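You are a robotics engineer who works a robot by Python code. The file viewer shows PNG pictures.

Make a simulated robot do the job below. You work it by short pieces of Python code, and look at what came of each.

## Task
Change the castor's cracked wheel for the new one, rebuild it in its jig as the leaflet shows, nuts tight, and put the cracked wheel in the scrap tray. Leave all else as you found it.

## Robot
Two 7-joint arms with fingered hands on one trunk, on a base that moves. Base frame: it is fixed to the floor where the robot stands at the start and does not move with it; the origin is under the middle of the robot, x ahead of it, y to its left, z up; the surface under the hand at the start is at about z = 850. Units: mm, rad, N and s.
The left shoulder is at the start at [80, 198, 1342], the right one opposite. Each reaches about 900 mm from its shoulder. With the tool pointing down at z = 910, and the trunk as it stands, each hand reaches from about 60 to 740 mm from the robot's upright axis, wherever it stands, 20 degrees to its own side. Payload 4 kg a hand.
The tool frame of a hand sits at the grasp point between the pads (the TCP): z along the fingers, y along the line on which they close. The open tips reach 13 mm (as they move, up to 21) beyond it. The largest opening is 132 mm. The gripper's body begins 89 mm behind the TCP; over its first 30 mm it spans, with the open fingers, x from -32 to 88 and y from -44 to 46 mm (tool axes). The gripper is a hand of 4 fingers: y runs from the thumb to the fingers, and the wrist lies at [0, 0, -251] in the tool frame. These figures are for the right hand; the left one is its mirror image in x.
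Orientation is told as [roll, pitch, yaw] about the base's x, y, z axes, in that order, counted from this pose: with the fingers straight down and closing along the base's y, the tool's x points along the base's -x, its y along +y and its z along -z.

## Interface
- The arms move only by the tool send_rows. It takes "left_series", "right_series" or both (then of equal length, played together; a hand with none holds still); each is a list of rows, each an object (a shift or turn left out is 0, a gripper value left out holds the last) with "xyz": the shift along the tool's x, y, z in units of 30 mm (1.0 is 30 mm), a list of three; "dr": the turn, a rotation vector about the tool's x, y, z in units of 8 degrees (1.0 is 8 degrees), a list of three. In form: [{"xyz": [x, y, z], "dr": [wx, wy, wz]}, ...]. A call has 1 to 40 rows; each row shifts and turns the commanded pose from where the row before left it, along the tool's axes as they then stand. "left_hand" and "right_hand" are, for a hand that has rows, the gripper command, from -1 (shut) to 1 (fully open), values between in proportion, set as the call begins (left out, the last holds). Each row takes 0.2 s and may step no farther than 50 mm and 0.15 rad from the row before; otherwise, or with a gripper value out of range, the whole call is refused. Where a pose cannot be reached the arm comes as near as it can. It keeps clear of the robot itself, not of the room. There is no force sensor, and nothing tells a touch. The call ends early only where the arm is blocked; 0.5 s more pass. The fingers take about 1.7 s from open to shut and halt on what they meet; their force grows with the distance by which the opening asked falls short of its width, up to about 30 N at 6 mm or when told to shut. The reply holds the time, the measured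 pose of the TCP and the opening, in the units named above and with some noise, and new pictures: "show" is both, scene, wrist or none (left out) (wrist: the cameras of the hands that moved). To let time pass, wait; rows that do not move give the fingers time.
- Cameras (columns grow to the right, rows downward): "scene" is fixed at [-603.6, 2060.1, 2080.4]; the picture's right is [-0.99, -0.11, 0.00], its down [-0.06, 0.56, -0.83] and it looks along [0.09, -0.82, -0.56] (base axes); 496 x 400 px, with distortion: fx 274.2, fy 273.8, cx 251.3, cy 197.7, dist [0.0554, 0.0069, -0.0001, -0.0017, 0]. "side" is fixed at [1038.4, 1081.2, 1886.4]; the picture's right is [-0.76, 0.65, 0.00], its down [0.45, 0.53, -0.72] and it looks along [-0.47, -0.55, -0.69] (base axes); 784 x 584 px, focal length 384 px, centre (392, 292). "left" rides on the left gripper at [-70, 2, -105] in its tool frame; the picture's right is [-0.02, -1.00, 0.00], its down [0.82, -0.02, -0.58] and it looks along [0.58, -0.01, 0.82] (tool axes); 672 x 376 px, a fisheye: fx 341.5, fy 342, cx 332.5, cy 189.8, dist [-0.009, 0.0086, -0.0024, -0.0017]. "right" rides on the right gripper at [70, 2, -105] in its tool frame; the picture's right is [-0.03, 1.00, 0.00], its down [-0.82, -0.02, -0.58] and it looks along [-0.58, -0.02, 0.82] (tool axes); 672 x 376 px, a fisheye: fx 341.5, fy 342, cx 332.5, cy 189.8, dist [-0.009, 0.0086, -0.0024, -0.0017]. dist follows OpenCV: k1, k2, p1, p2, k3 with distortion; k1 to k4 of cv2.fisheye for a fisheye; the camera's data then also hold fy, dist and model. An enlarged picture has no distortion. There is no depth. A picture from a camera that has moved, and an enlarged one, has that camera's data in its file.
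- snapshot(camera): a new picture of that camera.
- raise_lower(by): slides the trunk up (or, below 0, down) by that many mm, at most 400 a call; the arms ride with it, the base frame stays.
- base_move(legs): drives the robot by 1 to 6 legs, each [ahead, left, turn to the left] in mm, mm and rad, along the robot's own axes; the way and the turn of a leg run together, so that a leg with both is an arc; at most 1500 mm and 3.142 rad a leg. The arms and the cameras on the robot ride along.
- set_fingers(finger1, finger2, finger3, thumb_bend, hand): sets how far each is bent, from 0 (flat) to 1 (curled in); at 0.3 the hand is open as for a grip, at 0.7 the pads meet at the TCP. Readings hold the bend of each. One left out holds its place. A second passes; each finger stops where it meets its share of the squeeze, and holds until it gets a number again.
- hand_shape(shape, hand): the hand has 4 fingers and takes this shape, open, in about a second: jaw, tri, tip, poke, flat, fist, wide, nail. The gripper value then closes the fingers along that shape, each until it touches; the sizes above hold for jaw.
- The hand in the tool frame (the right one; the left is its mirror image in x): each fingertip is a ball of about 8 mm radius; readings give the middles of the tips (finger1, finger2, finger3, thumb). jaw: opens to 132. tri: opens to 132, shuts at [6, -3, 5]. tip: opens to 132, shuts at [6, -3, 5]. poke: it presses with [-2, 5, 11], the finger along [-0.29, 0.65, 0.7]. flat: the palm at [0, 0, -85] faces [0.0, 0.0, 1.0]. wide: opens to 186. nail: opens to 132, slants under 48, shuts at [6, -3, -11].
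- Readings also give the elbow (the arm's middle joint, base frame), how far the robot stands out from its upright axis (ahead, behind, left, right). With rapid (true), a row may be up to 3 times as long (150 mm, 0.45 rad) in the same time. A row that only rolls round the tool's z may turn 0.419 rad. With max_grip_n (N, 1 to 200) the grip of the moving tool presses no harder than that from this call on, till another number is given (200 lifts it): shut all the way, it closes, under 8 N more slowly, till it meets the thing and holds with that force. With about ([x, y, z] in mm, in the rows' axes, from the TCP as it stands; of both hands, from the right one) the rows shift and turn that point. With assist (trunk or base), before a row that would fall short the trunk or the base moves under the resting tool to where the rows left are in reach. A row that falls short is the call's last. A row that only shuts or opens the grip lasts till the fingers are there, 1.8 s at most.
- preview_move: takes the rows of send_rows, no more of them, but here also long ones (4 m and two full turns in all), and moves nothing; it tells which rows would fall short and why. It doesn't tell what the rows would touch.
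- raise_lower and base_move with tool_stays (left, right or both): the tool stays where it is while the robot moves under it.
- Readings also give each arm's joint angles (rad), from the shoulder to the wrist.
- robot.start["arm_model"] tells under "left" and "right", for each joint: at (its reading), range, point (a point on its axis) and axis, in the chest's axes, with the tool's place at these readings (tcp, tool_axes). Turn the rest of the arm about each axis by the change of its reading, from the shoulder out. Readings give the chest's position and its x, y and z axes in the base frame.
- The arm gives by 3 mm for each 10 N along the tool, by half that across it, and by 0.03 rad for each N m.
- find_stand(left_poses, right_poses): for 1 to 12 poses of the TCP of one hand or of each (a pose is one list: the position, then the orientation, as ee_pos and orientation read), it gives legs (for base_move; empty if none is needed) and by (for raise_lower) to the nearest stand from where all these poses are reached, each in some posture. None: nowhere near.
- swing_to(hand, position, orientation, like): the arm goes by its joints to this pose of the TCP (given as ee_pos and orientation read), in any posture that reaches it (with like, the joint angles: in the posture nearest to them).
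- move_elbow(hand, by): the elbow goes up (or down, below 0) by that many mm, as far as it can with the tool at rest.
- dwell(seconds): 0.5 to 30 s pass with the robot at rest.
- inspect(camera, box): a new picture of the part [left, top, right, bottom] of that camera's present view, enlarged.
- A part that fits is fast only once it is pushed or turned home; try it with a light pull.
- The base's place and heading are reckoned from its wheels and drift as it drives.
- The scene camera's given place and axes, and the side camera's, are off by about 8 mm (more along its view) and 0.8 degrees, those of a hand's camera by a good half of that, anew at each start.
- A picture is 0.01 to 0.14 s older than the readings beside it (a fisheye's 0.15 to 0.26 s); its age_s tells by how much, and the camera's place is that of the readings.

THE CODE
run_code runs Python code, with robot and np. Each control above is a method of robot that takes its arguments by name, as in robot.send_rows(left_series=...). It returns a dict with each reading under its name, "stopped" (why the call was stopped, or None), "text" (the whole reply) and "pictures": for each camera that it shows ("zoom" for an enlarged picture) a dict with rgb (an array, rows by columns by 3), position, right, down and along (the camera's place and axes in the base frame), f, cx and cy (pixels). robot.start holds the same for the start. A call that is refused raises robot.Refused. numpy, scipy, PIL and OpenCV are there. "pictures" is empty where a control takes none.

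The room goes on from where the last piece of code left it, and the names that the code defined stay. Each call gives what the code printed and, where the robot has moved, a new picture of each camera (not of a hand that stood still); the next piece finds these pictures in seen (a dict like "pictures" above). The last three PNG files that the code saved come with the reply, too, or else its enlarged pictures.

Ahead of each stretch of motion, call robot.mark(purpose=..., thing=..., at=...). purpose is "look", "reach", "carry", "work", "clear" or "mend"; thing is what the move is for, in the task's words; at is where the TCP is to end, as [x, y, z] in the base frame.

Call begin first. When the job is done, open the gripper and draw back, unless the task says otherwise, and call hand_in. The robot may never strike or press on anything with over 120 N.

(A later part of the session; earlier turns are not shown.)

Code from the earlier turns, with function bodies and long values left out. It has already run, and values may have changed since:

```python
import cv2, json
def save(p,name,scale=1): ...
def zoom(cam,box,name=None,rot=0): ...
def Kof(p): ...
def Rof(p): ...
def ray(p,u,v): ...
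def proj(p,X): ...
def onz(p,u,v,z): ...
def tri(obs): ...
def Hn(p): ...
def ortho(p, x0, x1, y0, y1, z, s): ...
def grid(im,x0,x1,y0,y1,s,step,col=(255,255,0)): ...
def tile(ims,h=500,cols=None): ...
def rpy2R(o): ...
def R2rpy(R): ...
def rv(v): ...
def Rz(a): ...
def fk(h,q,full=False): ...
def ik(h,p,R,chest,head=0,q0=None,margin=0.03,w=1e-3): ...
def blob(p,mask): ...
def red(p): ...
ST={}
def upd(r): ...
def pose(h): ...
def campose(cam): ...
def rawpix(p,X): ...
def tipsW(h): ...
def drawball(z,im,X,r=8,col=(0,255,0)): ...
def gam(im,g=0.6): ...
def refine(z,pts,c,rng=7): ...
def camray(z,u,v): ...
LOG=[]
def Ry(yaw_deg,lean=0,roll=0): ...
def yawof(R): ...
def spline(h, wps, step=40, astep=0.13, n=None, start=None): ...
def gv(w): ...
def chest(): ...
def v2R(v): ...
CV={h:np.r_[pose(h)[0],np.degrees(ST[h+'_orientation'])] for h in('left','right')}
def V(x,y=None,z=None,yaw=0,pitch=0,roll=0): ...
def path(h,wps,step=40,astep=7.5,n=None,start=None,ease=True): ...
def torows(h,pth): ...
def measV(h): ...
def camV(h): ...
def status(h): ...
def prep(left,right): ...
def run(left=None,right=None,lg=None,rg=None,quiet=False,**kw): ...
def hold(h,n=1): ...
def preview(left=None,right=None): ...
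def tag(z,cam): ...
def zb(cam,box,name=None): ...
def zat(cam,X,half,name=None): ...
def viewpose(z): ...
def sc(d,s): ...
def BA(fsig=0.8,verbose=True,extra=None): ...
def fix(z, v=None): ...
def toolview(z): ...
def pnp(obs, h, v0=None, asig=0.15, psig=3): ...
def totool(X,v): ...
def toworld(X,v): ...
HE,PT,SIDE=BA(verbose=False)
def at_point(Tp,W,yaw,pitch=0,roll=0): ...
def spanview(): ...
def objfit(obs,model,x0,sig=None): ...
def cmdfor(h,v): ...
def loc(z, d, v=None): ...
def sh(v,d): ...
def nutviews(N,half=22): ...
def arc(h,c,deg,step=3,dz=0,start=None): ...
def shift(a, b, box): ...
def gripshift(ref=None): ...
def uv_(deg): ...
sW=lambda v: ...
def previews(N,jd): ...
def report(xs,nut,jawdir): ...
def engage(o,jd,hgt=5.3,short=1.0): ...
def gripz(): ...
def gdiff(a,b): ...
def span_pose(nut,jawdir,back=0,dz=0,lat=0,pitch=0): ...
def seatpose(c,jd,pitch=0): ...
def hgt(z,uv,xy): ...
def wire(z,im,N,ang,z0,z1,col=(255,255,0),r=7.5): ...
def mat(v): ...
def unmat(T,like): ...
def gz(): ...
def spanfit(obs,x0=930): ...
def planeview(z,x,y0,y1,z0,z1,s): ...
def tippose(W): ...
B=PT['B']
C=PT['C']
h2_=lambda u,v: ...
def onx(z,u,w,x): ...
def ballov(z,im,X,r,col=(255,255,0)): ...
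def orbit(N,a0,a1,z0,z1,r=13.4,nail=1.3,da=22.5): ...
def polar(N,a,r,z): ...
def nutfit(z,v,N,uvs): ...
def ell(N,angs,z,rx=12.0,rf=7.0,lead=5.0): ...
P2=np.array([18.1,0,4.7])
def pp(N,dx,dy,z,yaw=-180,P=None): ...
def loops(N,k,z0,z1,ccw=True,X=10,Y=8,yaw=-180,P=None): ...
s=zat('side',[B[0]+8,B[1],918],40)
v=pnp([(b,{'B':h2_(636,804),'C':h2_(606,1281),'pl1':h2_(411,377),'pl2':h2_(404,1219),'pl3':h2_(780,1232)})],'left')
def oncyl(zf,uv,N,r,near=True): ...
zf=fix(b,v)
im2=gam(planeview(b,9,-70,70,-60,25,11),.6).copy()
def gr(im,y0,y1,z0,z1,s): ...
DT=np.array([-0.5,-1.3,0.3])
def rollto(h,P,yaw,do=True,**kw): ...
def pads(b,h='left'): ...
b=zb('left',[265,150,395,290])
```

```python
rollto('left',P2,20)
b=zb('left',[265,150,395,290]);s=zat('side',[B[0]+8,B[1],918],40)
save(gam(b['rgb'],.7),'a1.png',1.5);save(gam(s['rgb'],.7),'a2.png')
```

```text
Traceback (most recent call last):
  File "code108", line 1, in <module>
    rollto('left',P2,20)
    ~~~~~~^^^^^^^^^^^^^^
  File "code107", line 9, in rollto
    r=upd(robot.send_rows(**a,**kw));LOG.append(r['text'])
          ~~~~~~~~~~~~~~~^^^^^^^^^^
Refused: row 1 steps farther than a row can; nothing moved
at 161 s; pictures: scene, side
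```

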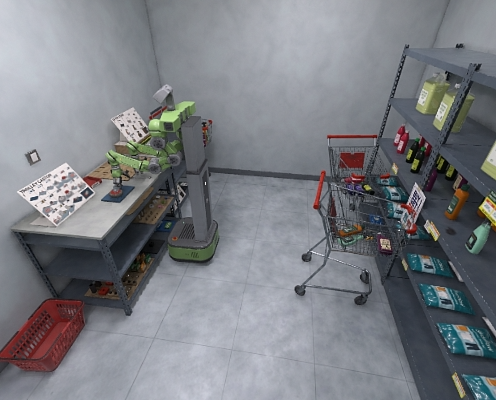

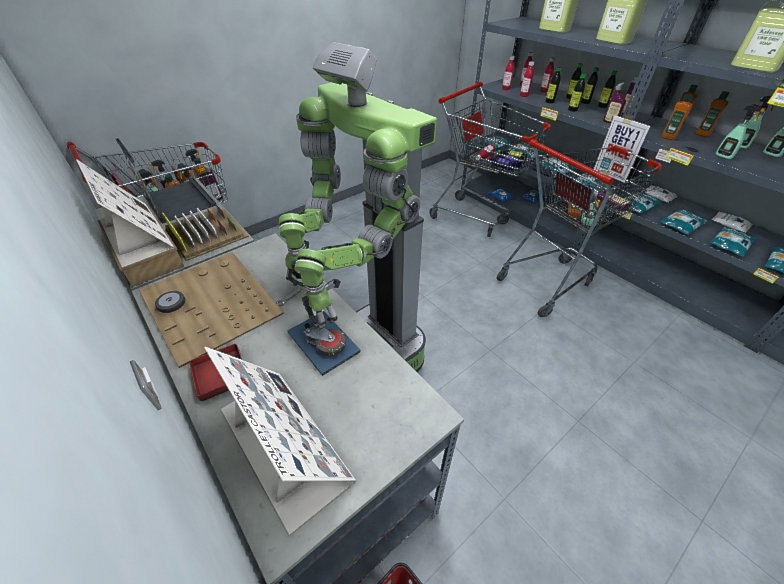

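```python
def rollto(h,P,yaw,dz=0,step=20,dxy=(0,0),**kw):
    v0=CV[h].copy();d=yaw-v0[5];n=int(np.ceil(abs(d)/step+0.8));w=np.ones(n)
    if n>2: w[0]=w[-1]=0.6
    f=np.cumsum(w)/w.sum();W=toworld(P,v0)
    p=[at_point(P,W+np.r_[dxy,dz]*t,v0[5]+d*t,v0[4],v0[3]) for t in f]
    r=run(**{h:p},quiet=True,rapid=True,**kw)
    if r['stopped'] or 'now the measured' in r['text']: raise RuntimeError('stopped')
    print(ST['time_s'],'yaw',yaw,'err',(measV(h)-CV[h]).round(1),'tips',ST[h+'_fingertips'][1:3],'q7',ST[h+'_joint angles'][6])
rollto('left',P2,20)
b=zb('left',[265,150,395,290]);s=zat('side',[B[0]+8,B[1],918],40)
save(gam(b['rgb'],.7),'a1.png',1.5);save(gam(s['rgb'],.7),'a2.png')
```

```text
163.8 yaw 20 err [-2.  -1.6  0.1 -0.1  0.   0.2] tips [[17.9, 13.6, 5.0], [18.1, -11.0, 5.6]] q7 2.656
at 164 s; pictures: scene, left, side, a1.png, a2.png
```

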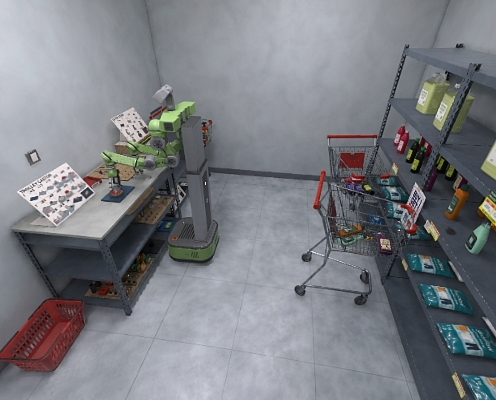

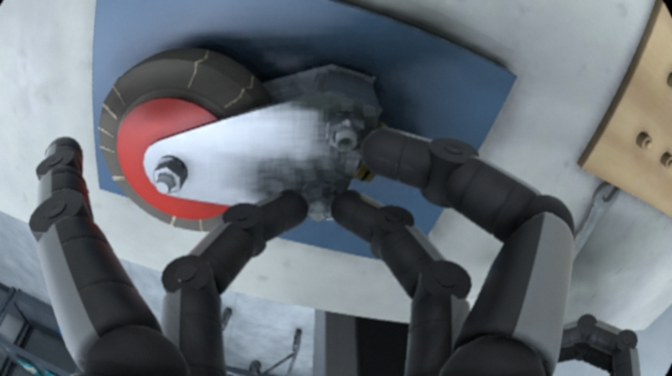

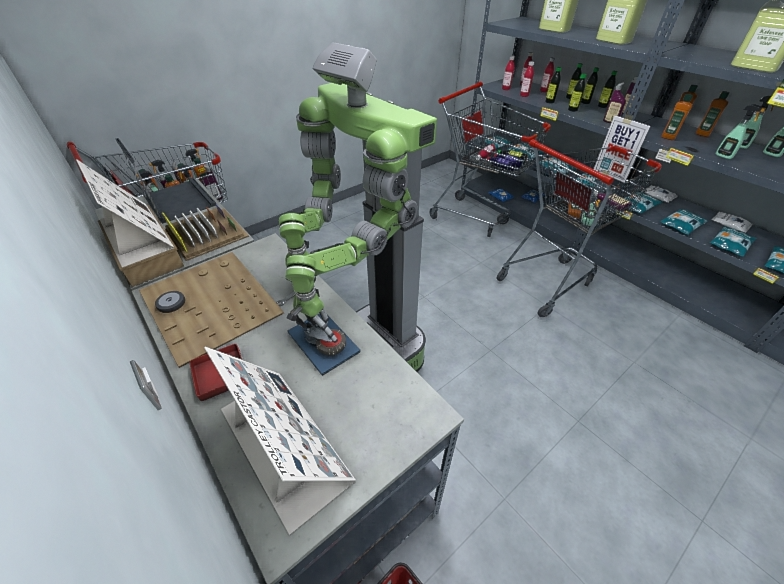

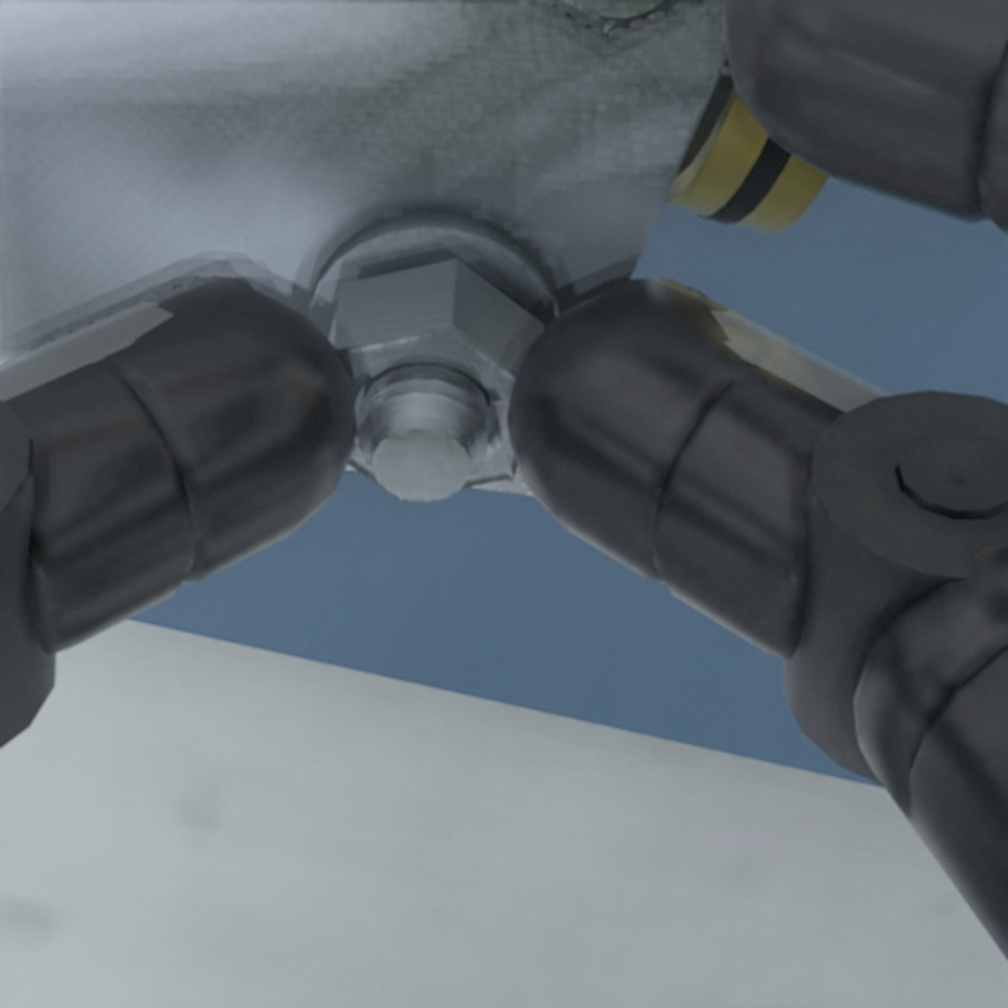

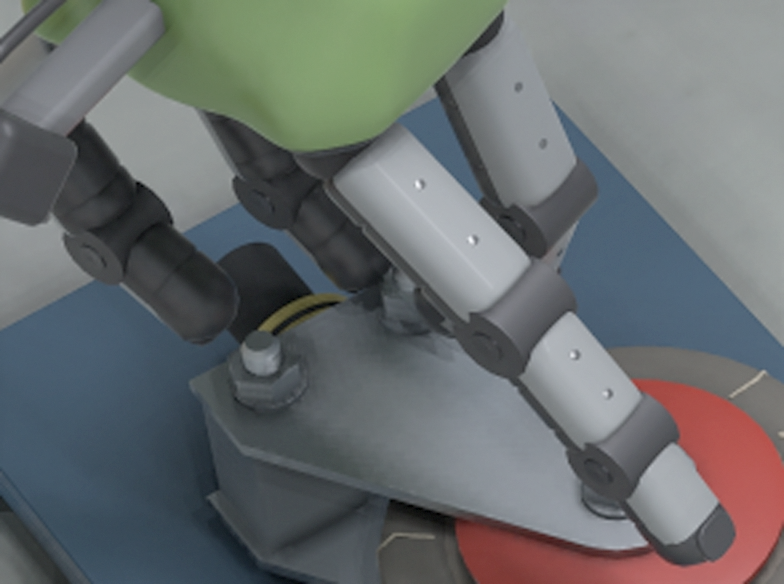

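```python
def nuth(z,N,top,corners,sc=1.5,h='left'):
    v=z['cv'].copy();v[:3]+=DT;zf=fix(z,v);f=lambda q:((q[0]-(sc-1)/2)/sc,(q[1]-(sc-1)/2)/sc)
    X=onz(zf,*f(top),N[2]);print(' bolt seen off by',(X-N).round(1),[oncyl(zf,f(q),X,7.5) for q in corners])
nuth(b,B,(421,464),[(453,322),(456,259),(337,349)])
```

```text
bolt seen off by [-1.2  1.1  0. ] [(np.float64(916.02), np.float64(6.9)), (np.float64(909.49), np.float64(6.9)), (np.float64(916.48), np.float64(63.6))]
at 164 s; pictures: none, as the robot has not moved
```

```python
def windto(h,P,yaw,dz=0,lift=5,step=24,dxy=(0,0),**kw):
    v0=CV[h].copy();d=yaw-v0[5];n=int(np.ceil(abs(d)/step+1.0));w=np.ones(n);w[0]=w[-1]=0.5
    f=np.cumsum(w)/w.sum();W=toworld(P,v0);zz=np.ones(n);zz[0]=.7;zz[-1]=.8
    p=[at_point(P,W+np.r_[dxy,dz]*t+[0,0,lift*q],v0[5]+d*t,v0[4],v0[3]) for t,q in zip(f,zz)]
    p.append(sh(p[-1],[0,0,-lift*.8]))
    r=run(**{h:p},quiet=True,rapid=True,**kw)
    if r['stopped'] or 'now the measured' in r['text']: raise RuntimeError('stopped')
    print(ST['time_s'],'yaw',yaw,'err',(measV(h)-CV[h]).round(1),'tips',ST[h+'_fingertips'][1:3],'q7',ST[h+'_joint angles'][6])
pads(0.65)
windto('left',P2,-305,dz=-0.3,dxy=(0.8,0),max_grip_n=30)
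b0=zb('left',[265,150,395,290])
pads(0.75)
b=zb('left',[265,150,395,290])
save(tile([gam(b0['rgb'],.7),gam(b['rgb'],.7)],1008),'a1.png',0.99)
```

```text
165.0 pads [[18.4, 15.7, 6.8], [17.9, -16.6, 4.4]]
168.6 yaw -305 err [-2.1 -2.1  0.7 -0.1 -0.2 -0.5] tips [[18.4, 15.7, 6.8], [17.9, -17.2, 5.7]] q7 -2.761
  169.7 pads [[18.6, 8.9, 2.6], [18.5, -8.9, 3.1]]
at 170 s; pictures: scene, left, side, a1.png
```

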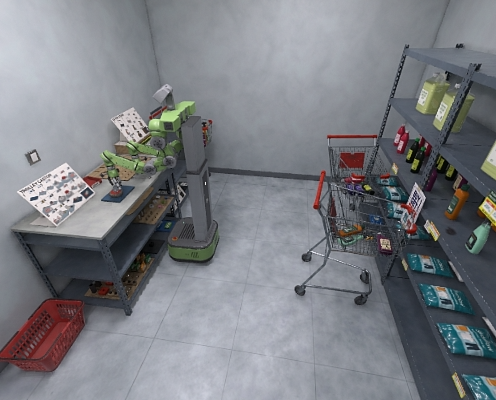

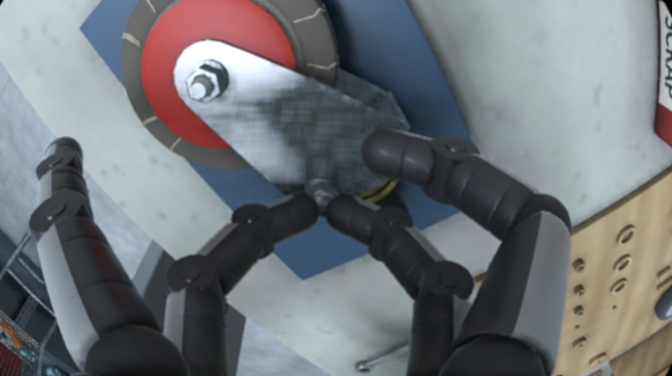

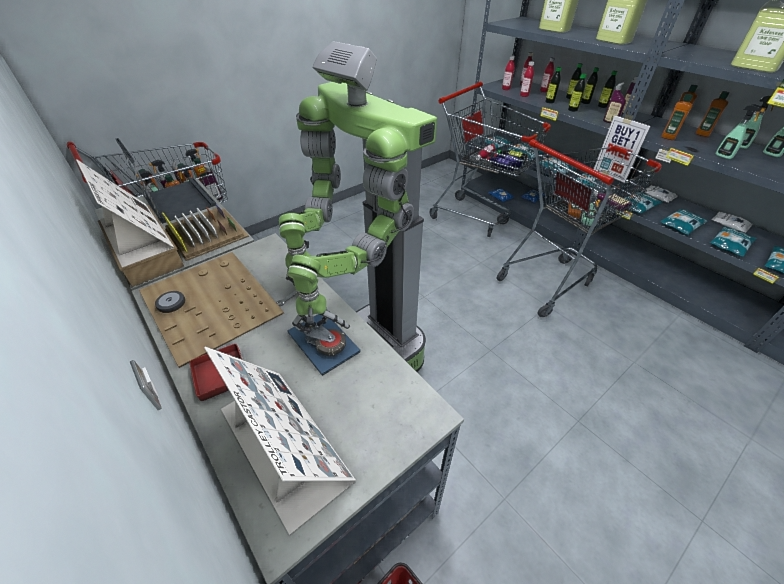

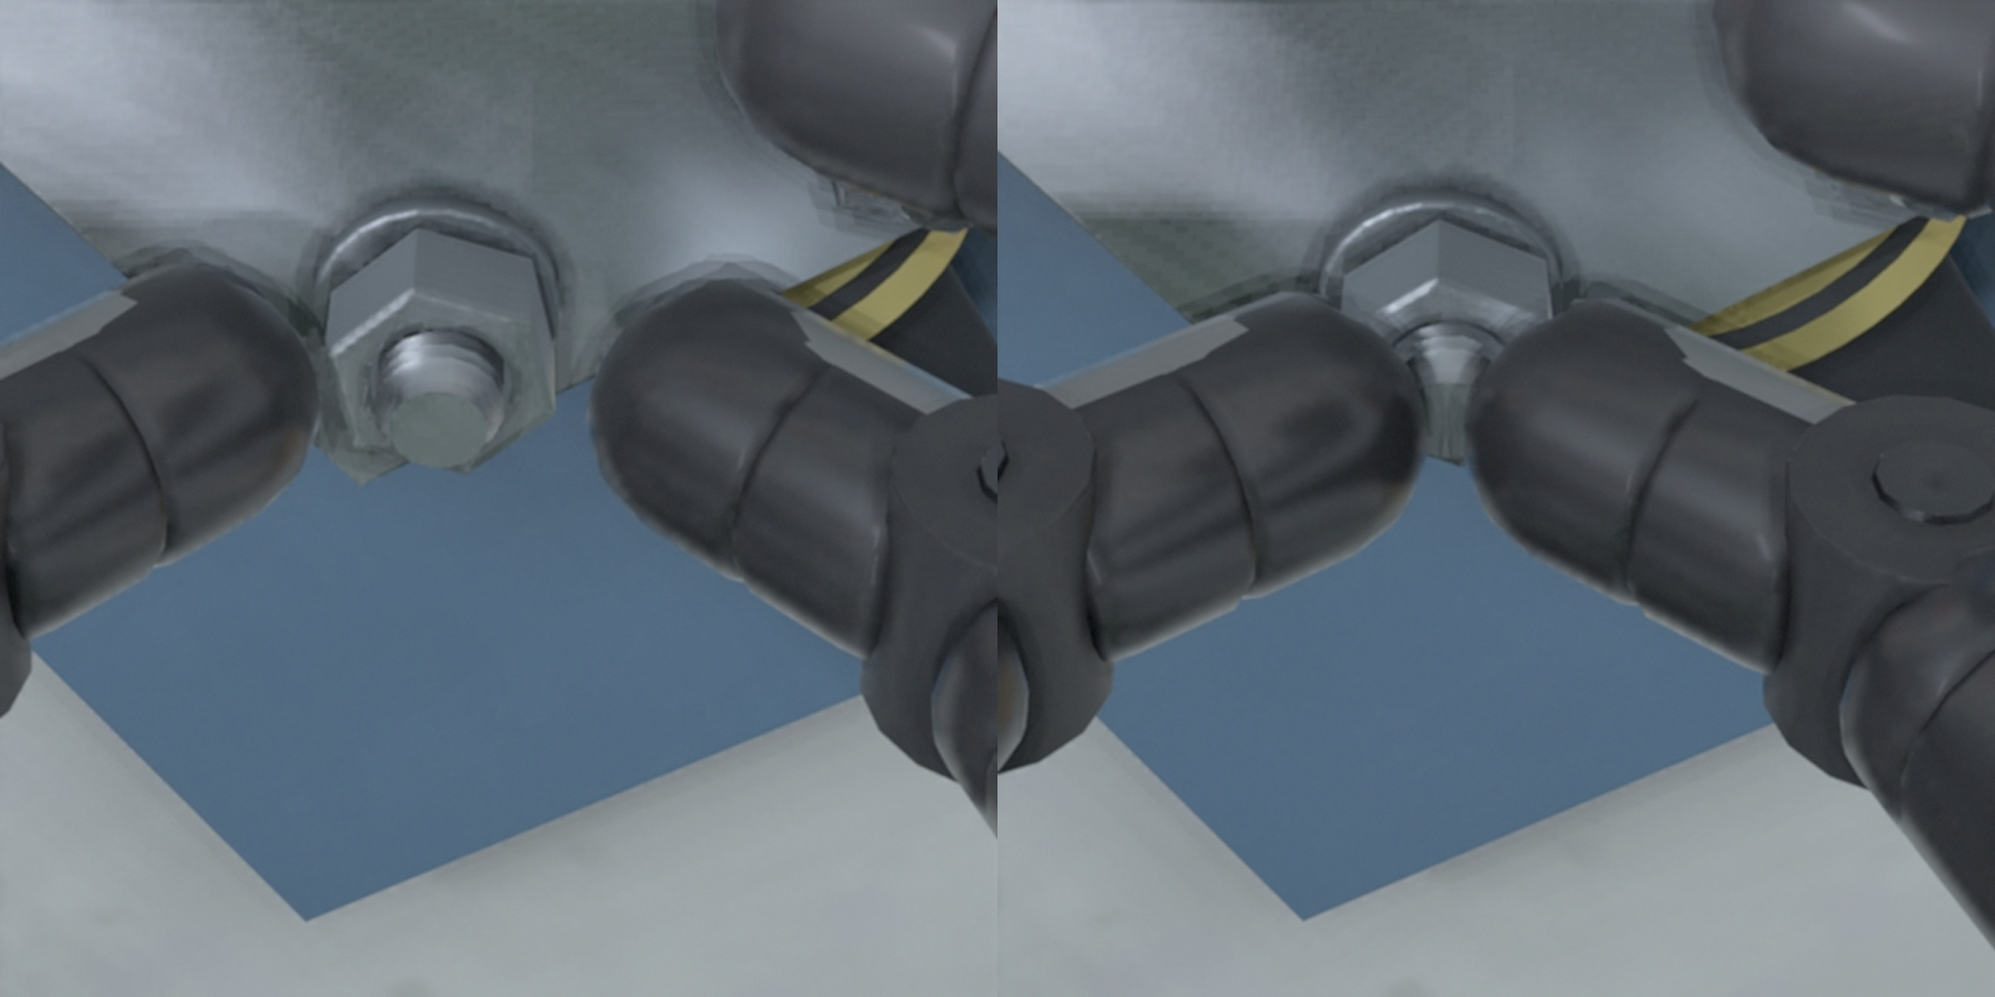

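```python
nuth(b0,B,(440,430),[(416,293),(418,230)],sc=1.485)
rollto('left',P2,25,dz=-0.5)
b=zb('left',[265,150,395,290]);
pads(0.65)
b2=zb('left',[265,150,395,290]);
save(tile([gam(b['rgb'],.7),gam(b2['rgb'],.7)],1008),'a1.png',0.99)
```

```text
bolt seen off by [1.8 1.5 0. ] [(np.float64(916.75), np.float64(67.3)), (np.float64(910.12), np.float64(68.3))]
173.7 yaw 25 err [-1.1 -3.1  5.8  0.  -0.1 -0.3] tips [[17.8, 8.4, 3.1], [18.5, -8.9, 3.1]] q7 2.745
  175.0 pads [[17.9, 15.7, 5.4], [17.9, -16.3, 5.4]]
at 175 s; pictures: scene, left, side, a1.png
```

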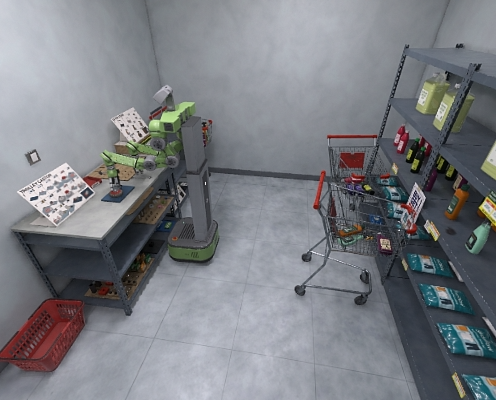

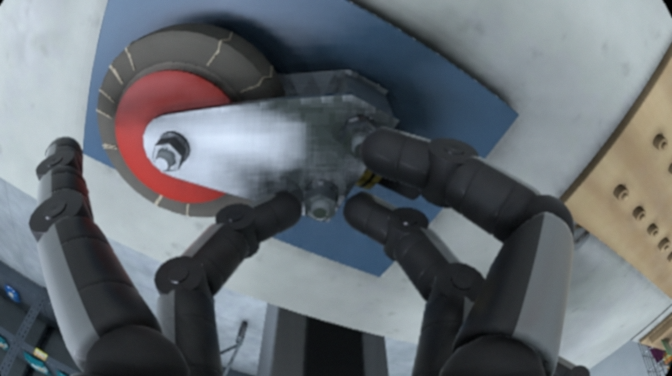

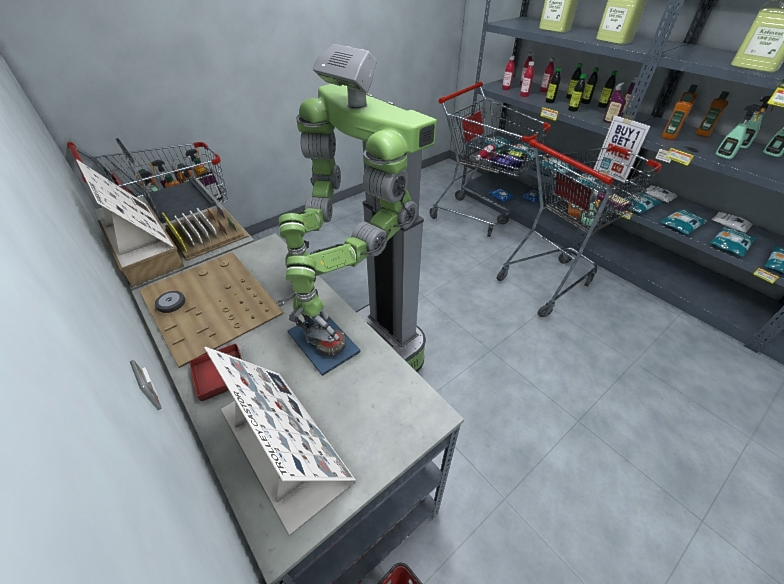

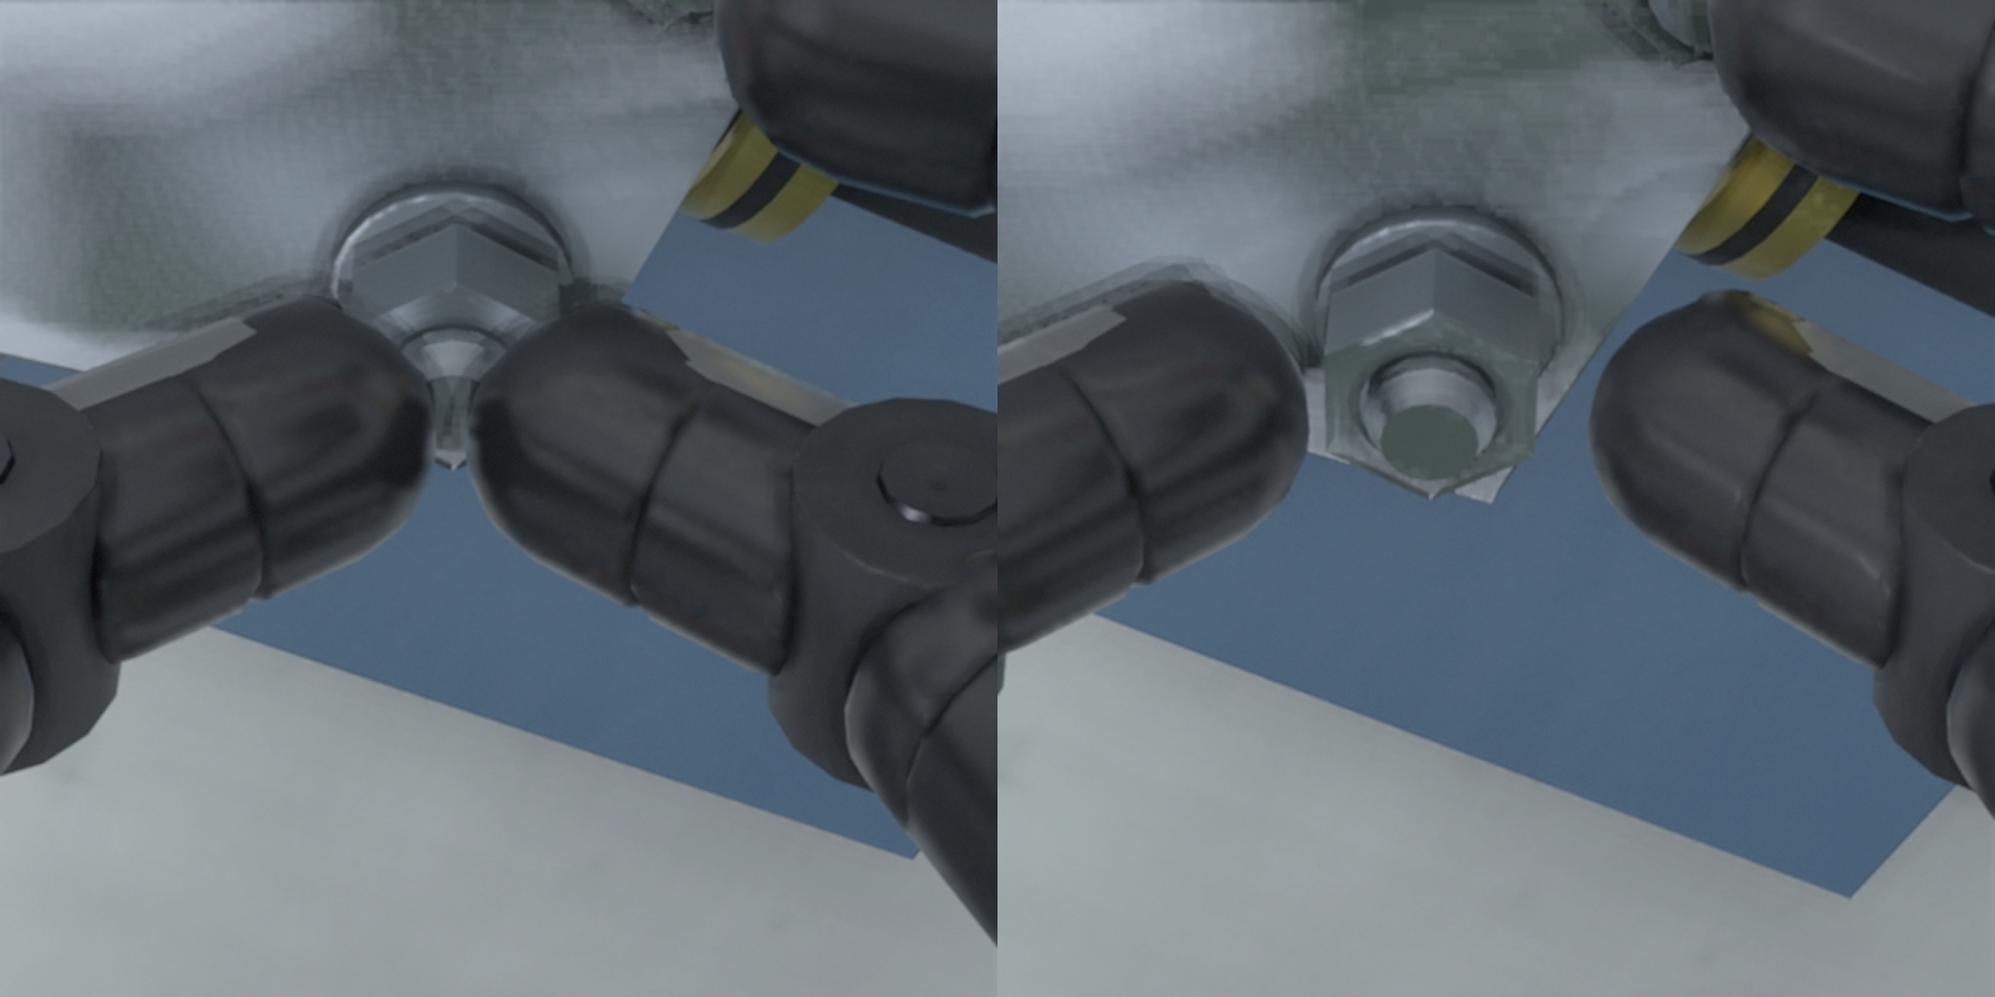

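```python
nuth(b2,B,(431,441),[(436,311),(437,248)],sc=1.485)
NB_=[265,150,395,290]
def stroke(dz=0,f=15,y0=-305,y1=25,dxy=(0,0),op=True):
    windto('left',P2,y0,dz=dz,max_grip_n=f,dxy=dxy);pads(0.75);rollto('left',P2,y1,dz=0.5*np.sign(y1-y0))
    if op: pads(0.65)
    return zb('left',NB_)
zs=[stroke(dz=d) for d in(0,-0.3,-0.3)]
save(tile([gam(z['rgb'],.7)[60:400,120:480] for z in zs],620),'a1.png')
```

```text
bolt seen off by [1.8 1.  0. ] [(np.float64(917.61), np.float64(23.9)), (np.float64(911.14), np.float64(25.0))]
178.5 yaw -305 err [-1.9 -3.   1.5  0.2  0.1 -0.1] tips [[17.9, 15.7, 5.4], [17.9, -16.3, 5.4]] q7 -2.66
  179.4 pads [[17.8, 13.2, 4.1], [18.7, -13.2, 4.0]]
183.6 yaw 25 err [-2.5 -2.7  3.1  0.2  0.2  0.7] tips [[18.6, 9.9, 2.7], [18.3, -10.8, 3.2]] q7 2.768
  184.9 pads [[17.9, 14.5, 4.7], [17.8, -15.0, 4.2]]
188.6 yaw -305 err [-0.8 -2.1  0.7  0.1  0.2  0.3] tips [[18.0, 16.3, 5.5], [18.2, -15.7, 5.2]] q7 -2.656
  189.5 pads [[17.7, 12.5, 4.3], [18.5, -12.6, 4.8]]
193.7 yaw 25 err [-3.6 -2.1  1.3  0.1  0.2  0.3] tips [[18.3, 9.3, 4.6], [18.0, -10.8, 3.9]] q7 2.787
  194.9 pads [[18.0, 17.0, 4.3], [18.4, -16.9, 5.1]]
198.4 yaw -305 err [-1.4 -3.7  2.2  0.1 -0.1 -0.1] tips [[18.0, 17.0, 4.3], [18.4, -16.1, 5.6]] q7 -2.731
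  199.3 pads [[17.6, 13.0, 3.8], [18.1, -12.2, 3.2]]
203.3 yaw 25 err [-1.7 -2.2  0.6 -0.1 -0.2  0.2] tips [[18.9, 13.1, 2.6], [18.1, -12.2, 3.2]] q7 2.754
  204.2 pads [[18.0, 16.6, 4.7], [18.5, -16.5, 4.3]]
at 204 s; pictures: scene, side, a1.png
```

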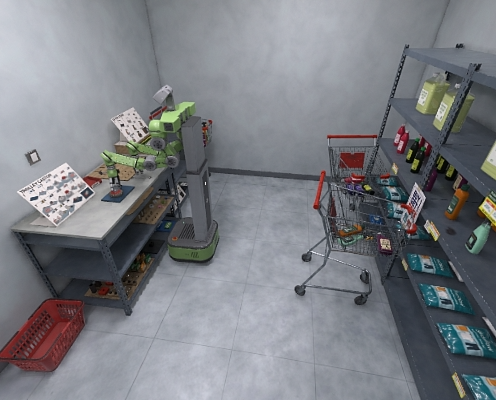

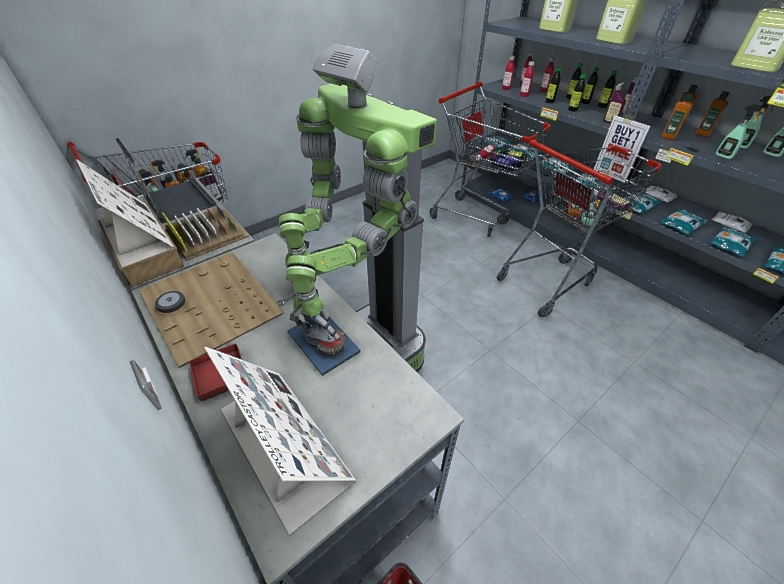

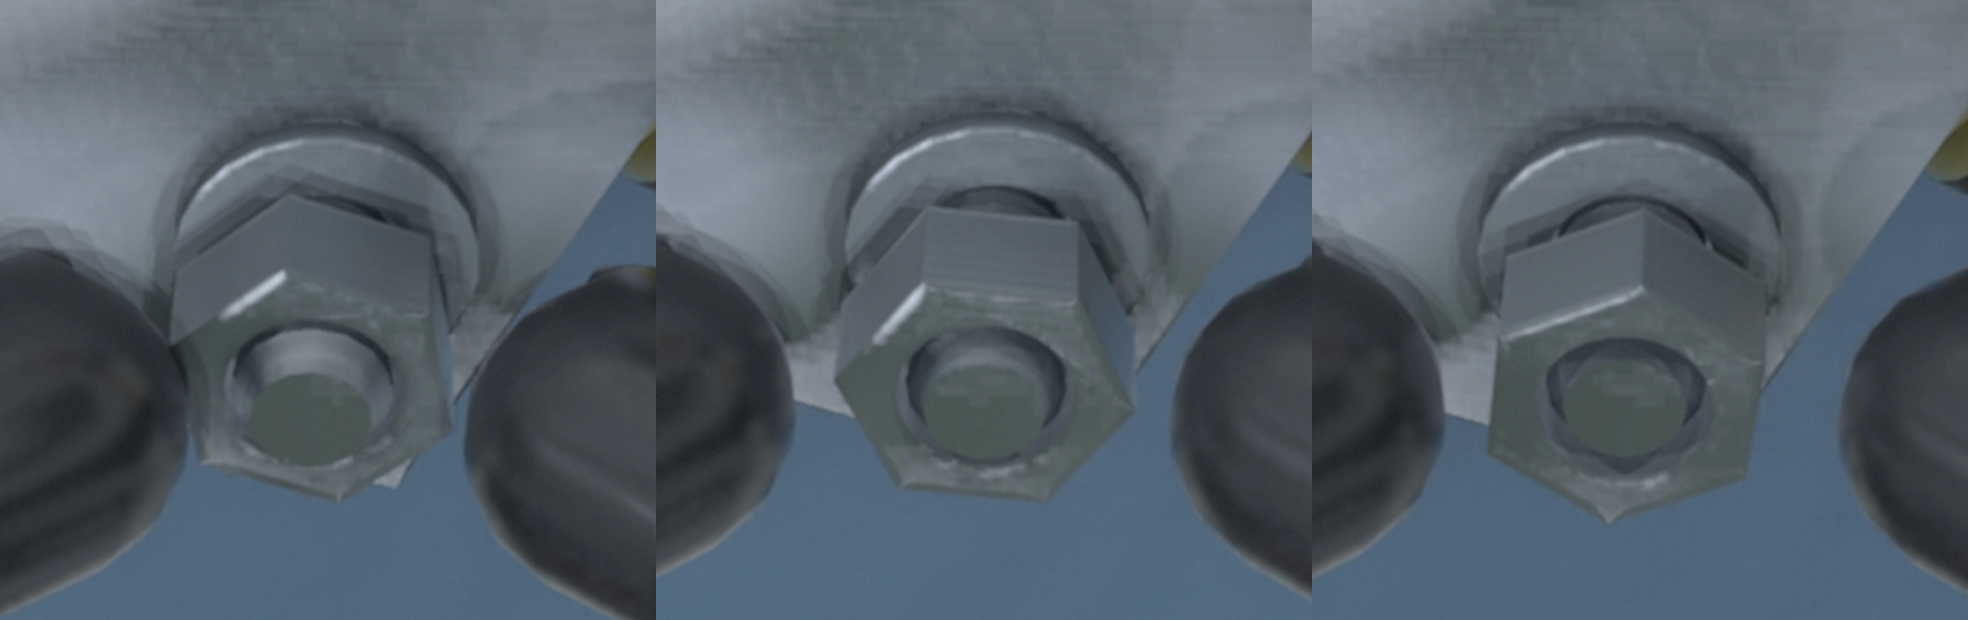

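```python
def stroke(dz=0,f=15,y0=-305,y1=25,dxy=(0,0),op=0.65,up=1.15,lift=5):
    windto('left',P2,y0,dz=dz,max_grip_n=f,dxy=dxy,lift=lift);pads(0.75);rollto('left',P2,y1,dz=up*np.sign(y1-y0))
    if op: pads(op)
    return zb('left',NB_)
print(toworld(P2,CV['left'])+DT)
zs=[stroke(dz=0.2,f=12,op=0.64,dxy=(0.5,0.5)),stroke(f=10,op=None,lift=6)]
save(tile([gam(z['rgb'],.7)[60:400,120:480] for z in zs],720),'a1.png')
```

```text
[673.66669625 270.47648926 917.5       ]
207.8 yaw -305 err [-2.7 -1.9  1.   0.1  0.3  0.2] tips [[18.0, 16.6, 4.7], [17.5, -16.8, 5.2]] q7 -2.662
  208.7 pads [[17.6, 12.8, 3.7], [17.7, -14.3, 4.5]]
212.7 yaw 25 err [-1.6 -2.  -0.1 -0.1  0.1  0.4] tips [[17.9, 12.5, 2.7], [17.7, -12.8, 3.3]] q7 2.747
  213.7 pads [[17.4, 18.1, 3.6], [18.0, -18.4, 5.2]]
217.4 yaw -305 err [-2.9 -2.  -0.1  0.1  0.   0.2] tips [[18.8, 17.5, 5.0], [18.0, -18.4, 5.2]] q7 -2.773
  218.2 pads [[18.6, 12.0, 2.6], [18.1, -12.8, 4.0]]
222.2 yaw 25 err [-2.7 -3.1  2.7 -0.2  0.1  0.5] tips [[18.6, 12.0, 2.6], [18.1, -12.8, 4.0]] q7 2.777
at 222 s; pictures: scene, left, side, a1.png
```

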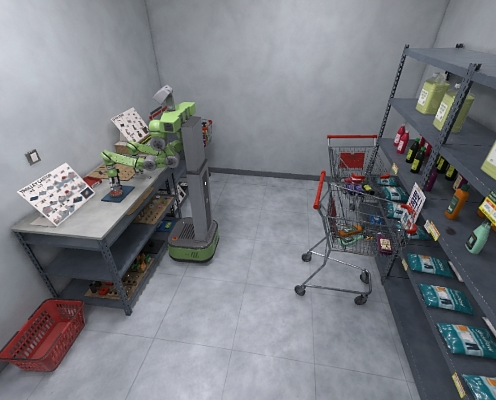

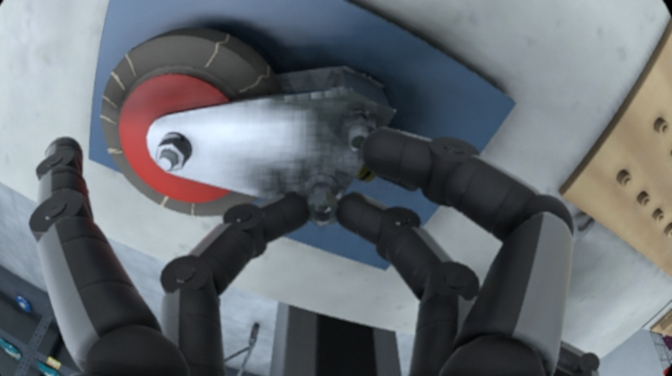

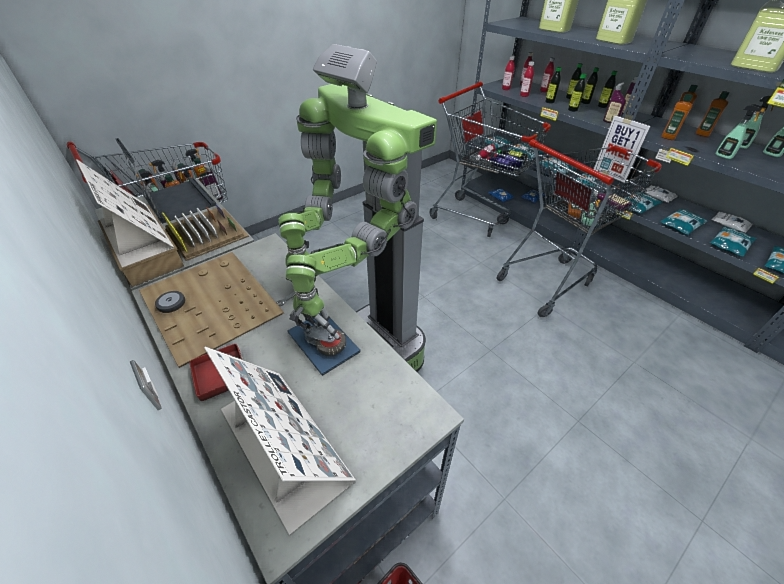

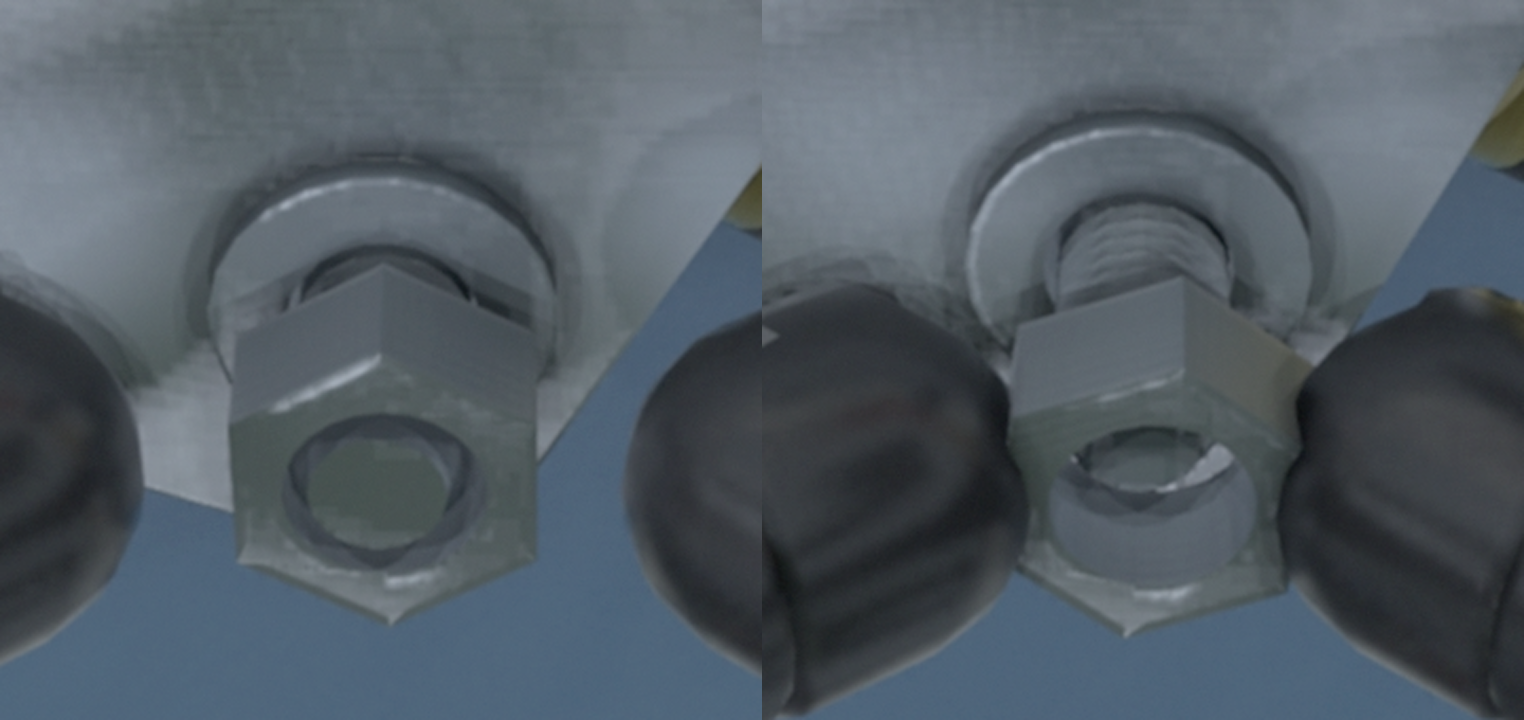

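```python
PEG=[np.array(PT[k]) for k in('p1','p2','p3')]
c=CV['left'];w0=toworld(P2,c)
def wpath(P,v0,wps,step=35,astep=8,**kw):
    # path of a tool point P through waypoints [x,y,z,roll,pitch,yaw]
    s=np.r_[toworld(P,v0),v0[3:]];q=path('left',wps,step=step,astep=astep,start=s,**kw)
    return [at_point(P,a[:3],a[5],a[4],a[3]) for a in q]
p=[sh(c,[0,0,4]),sh(c,[0,0,11]),sh(c,[0,0,19])]
p+=wpath(P2,p[-1],[V(700,190,940,-15),V(745,70,915,-80),V(PEG[0][0]+1.5,PEG[0][1]+2,884,-105)])
pr=path('right',[V(630,-110,950,48),V(700,-300,955,60)],step=40)
preview(left=p,right=pr)
robot.mark(purpose='carry',thing='nut',at=list(p[-1][:3]))
run(left=p+[p[-1]],right=pr,rg=gv(40))
b=zb('left',[240,110,420,290]);s=zat('side',PEG[0]+[0,0,8],40);r_=zat('right',PEG[0]+[0,0,8],35)
save(gam(b['rgb'],.7),'a1.png',1.5);save(tile([gam(s['rgb'],.7),gam(r_['rgb'],.7)],700),'a2.png')
```

```text
every row is in reach
left fingertips at the last pose, as now bent (base frame): [[842.0, -19.0, 902.0], [763.0, 39.0, 886.0], [739.0, 45.0, 885.0], [722.0, 12.0, 899.0]]
right fingertips at the last pose, as now bent (base frame): [[688.0, -315.0, 967.0], [704.0, -283.0, 965.0], [710.0, -286.0, 967.0], [693.0, -319.0, 966.0]]
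227.8 l cmd [ 747.7   26.   888.7    0.     0.  -105. ] err [ 0.55 -2.72 -1.   -0.11  0.06  0.09] camerr [ 0.2  -2.23 -1.66 -0.24 -0.06  0.15] w 108.8 q [-0.374, 0.058, 1.065, 0.766, 0.923, -2.419, 1.038] chestz 1287.5
227.8 r cmd [ 700. -300.  955.    0.    0.   60.] err [-1.8   1.1   0.9  -0.06 -0.23  0.22] camerr [-0.23  0.56  0.74 -0.01 -0.27  0.02] w 38.8 q [0.251, -0.318, 1.552, 0.792, 1.976, 2.726, -0.901] chestz 1287.5
at 228 s; pictures: scene, right, left, side, a1.png, a2.png
```

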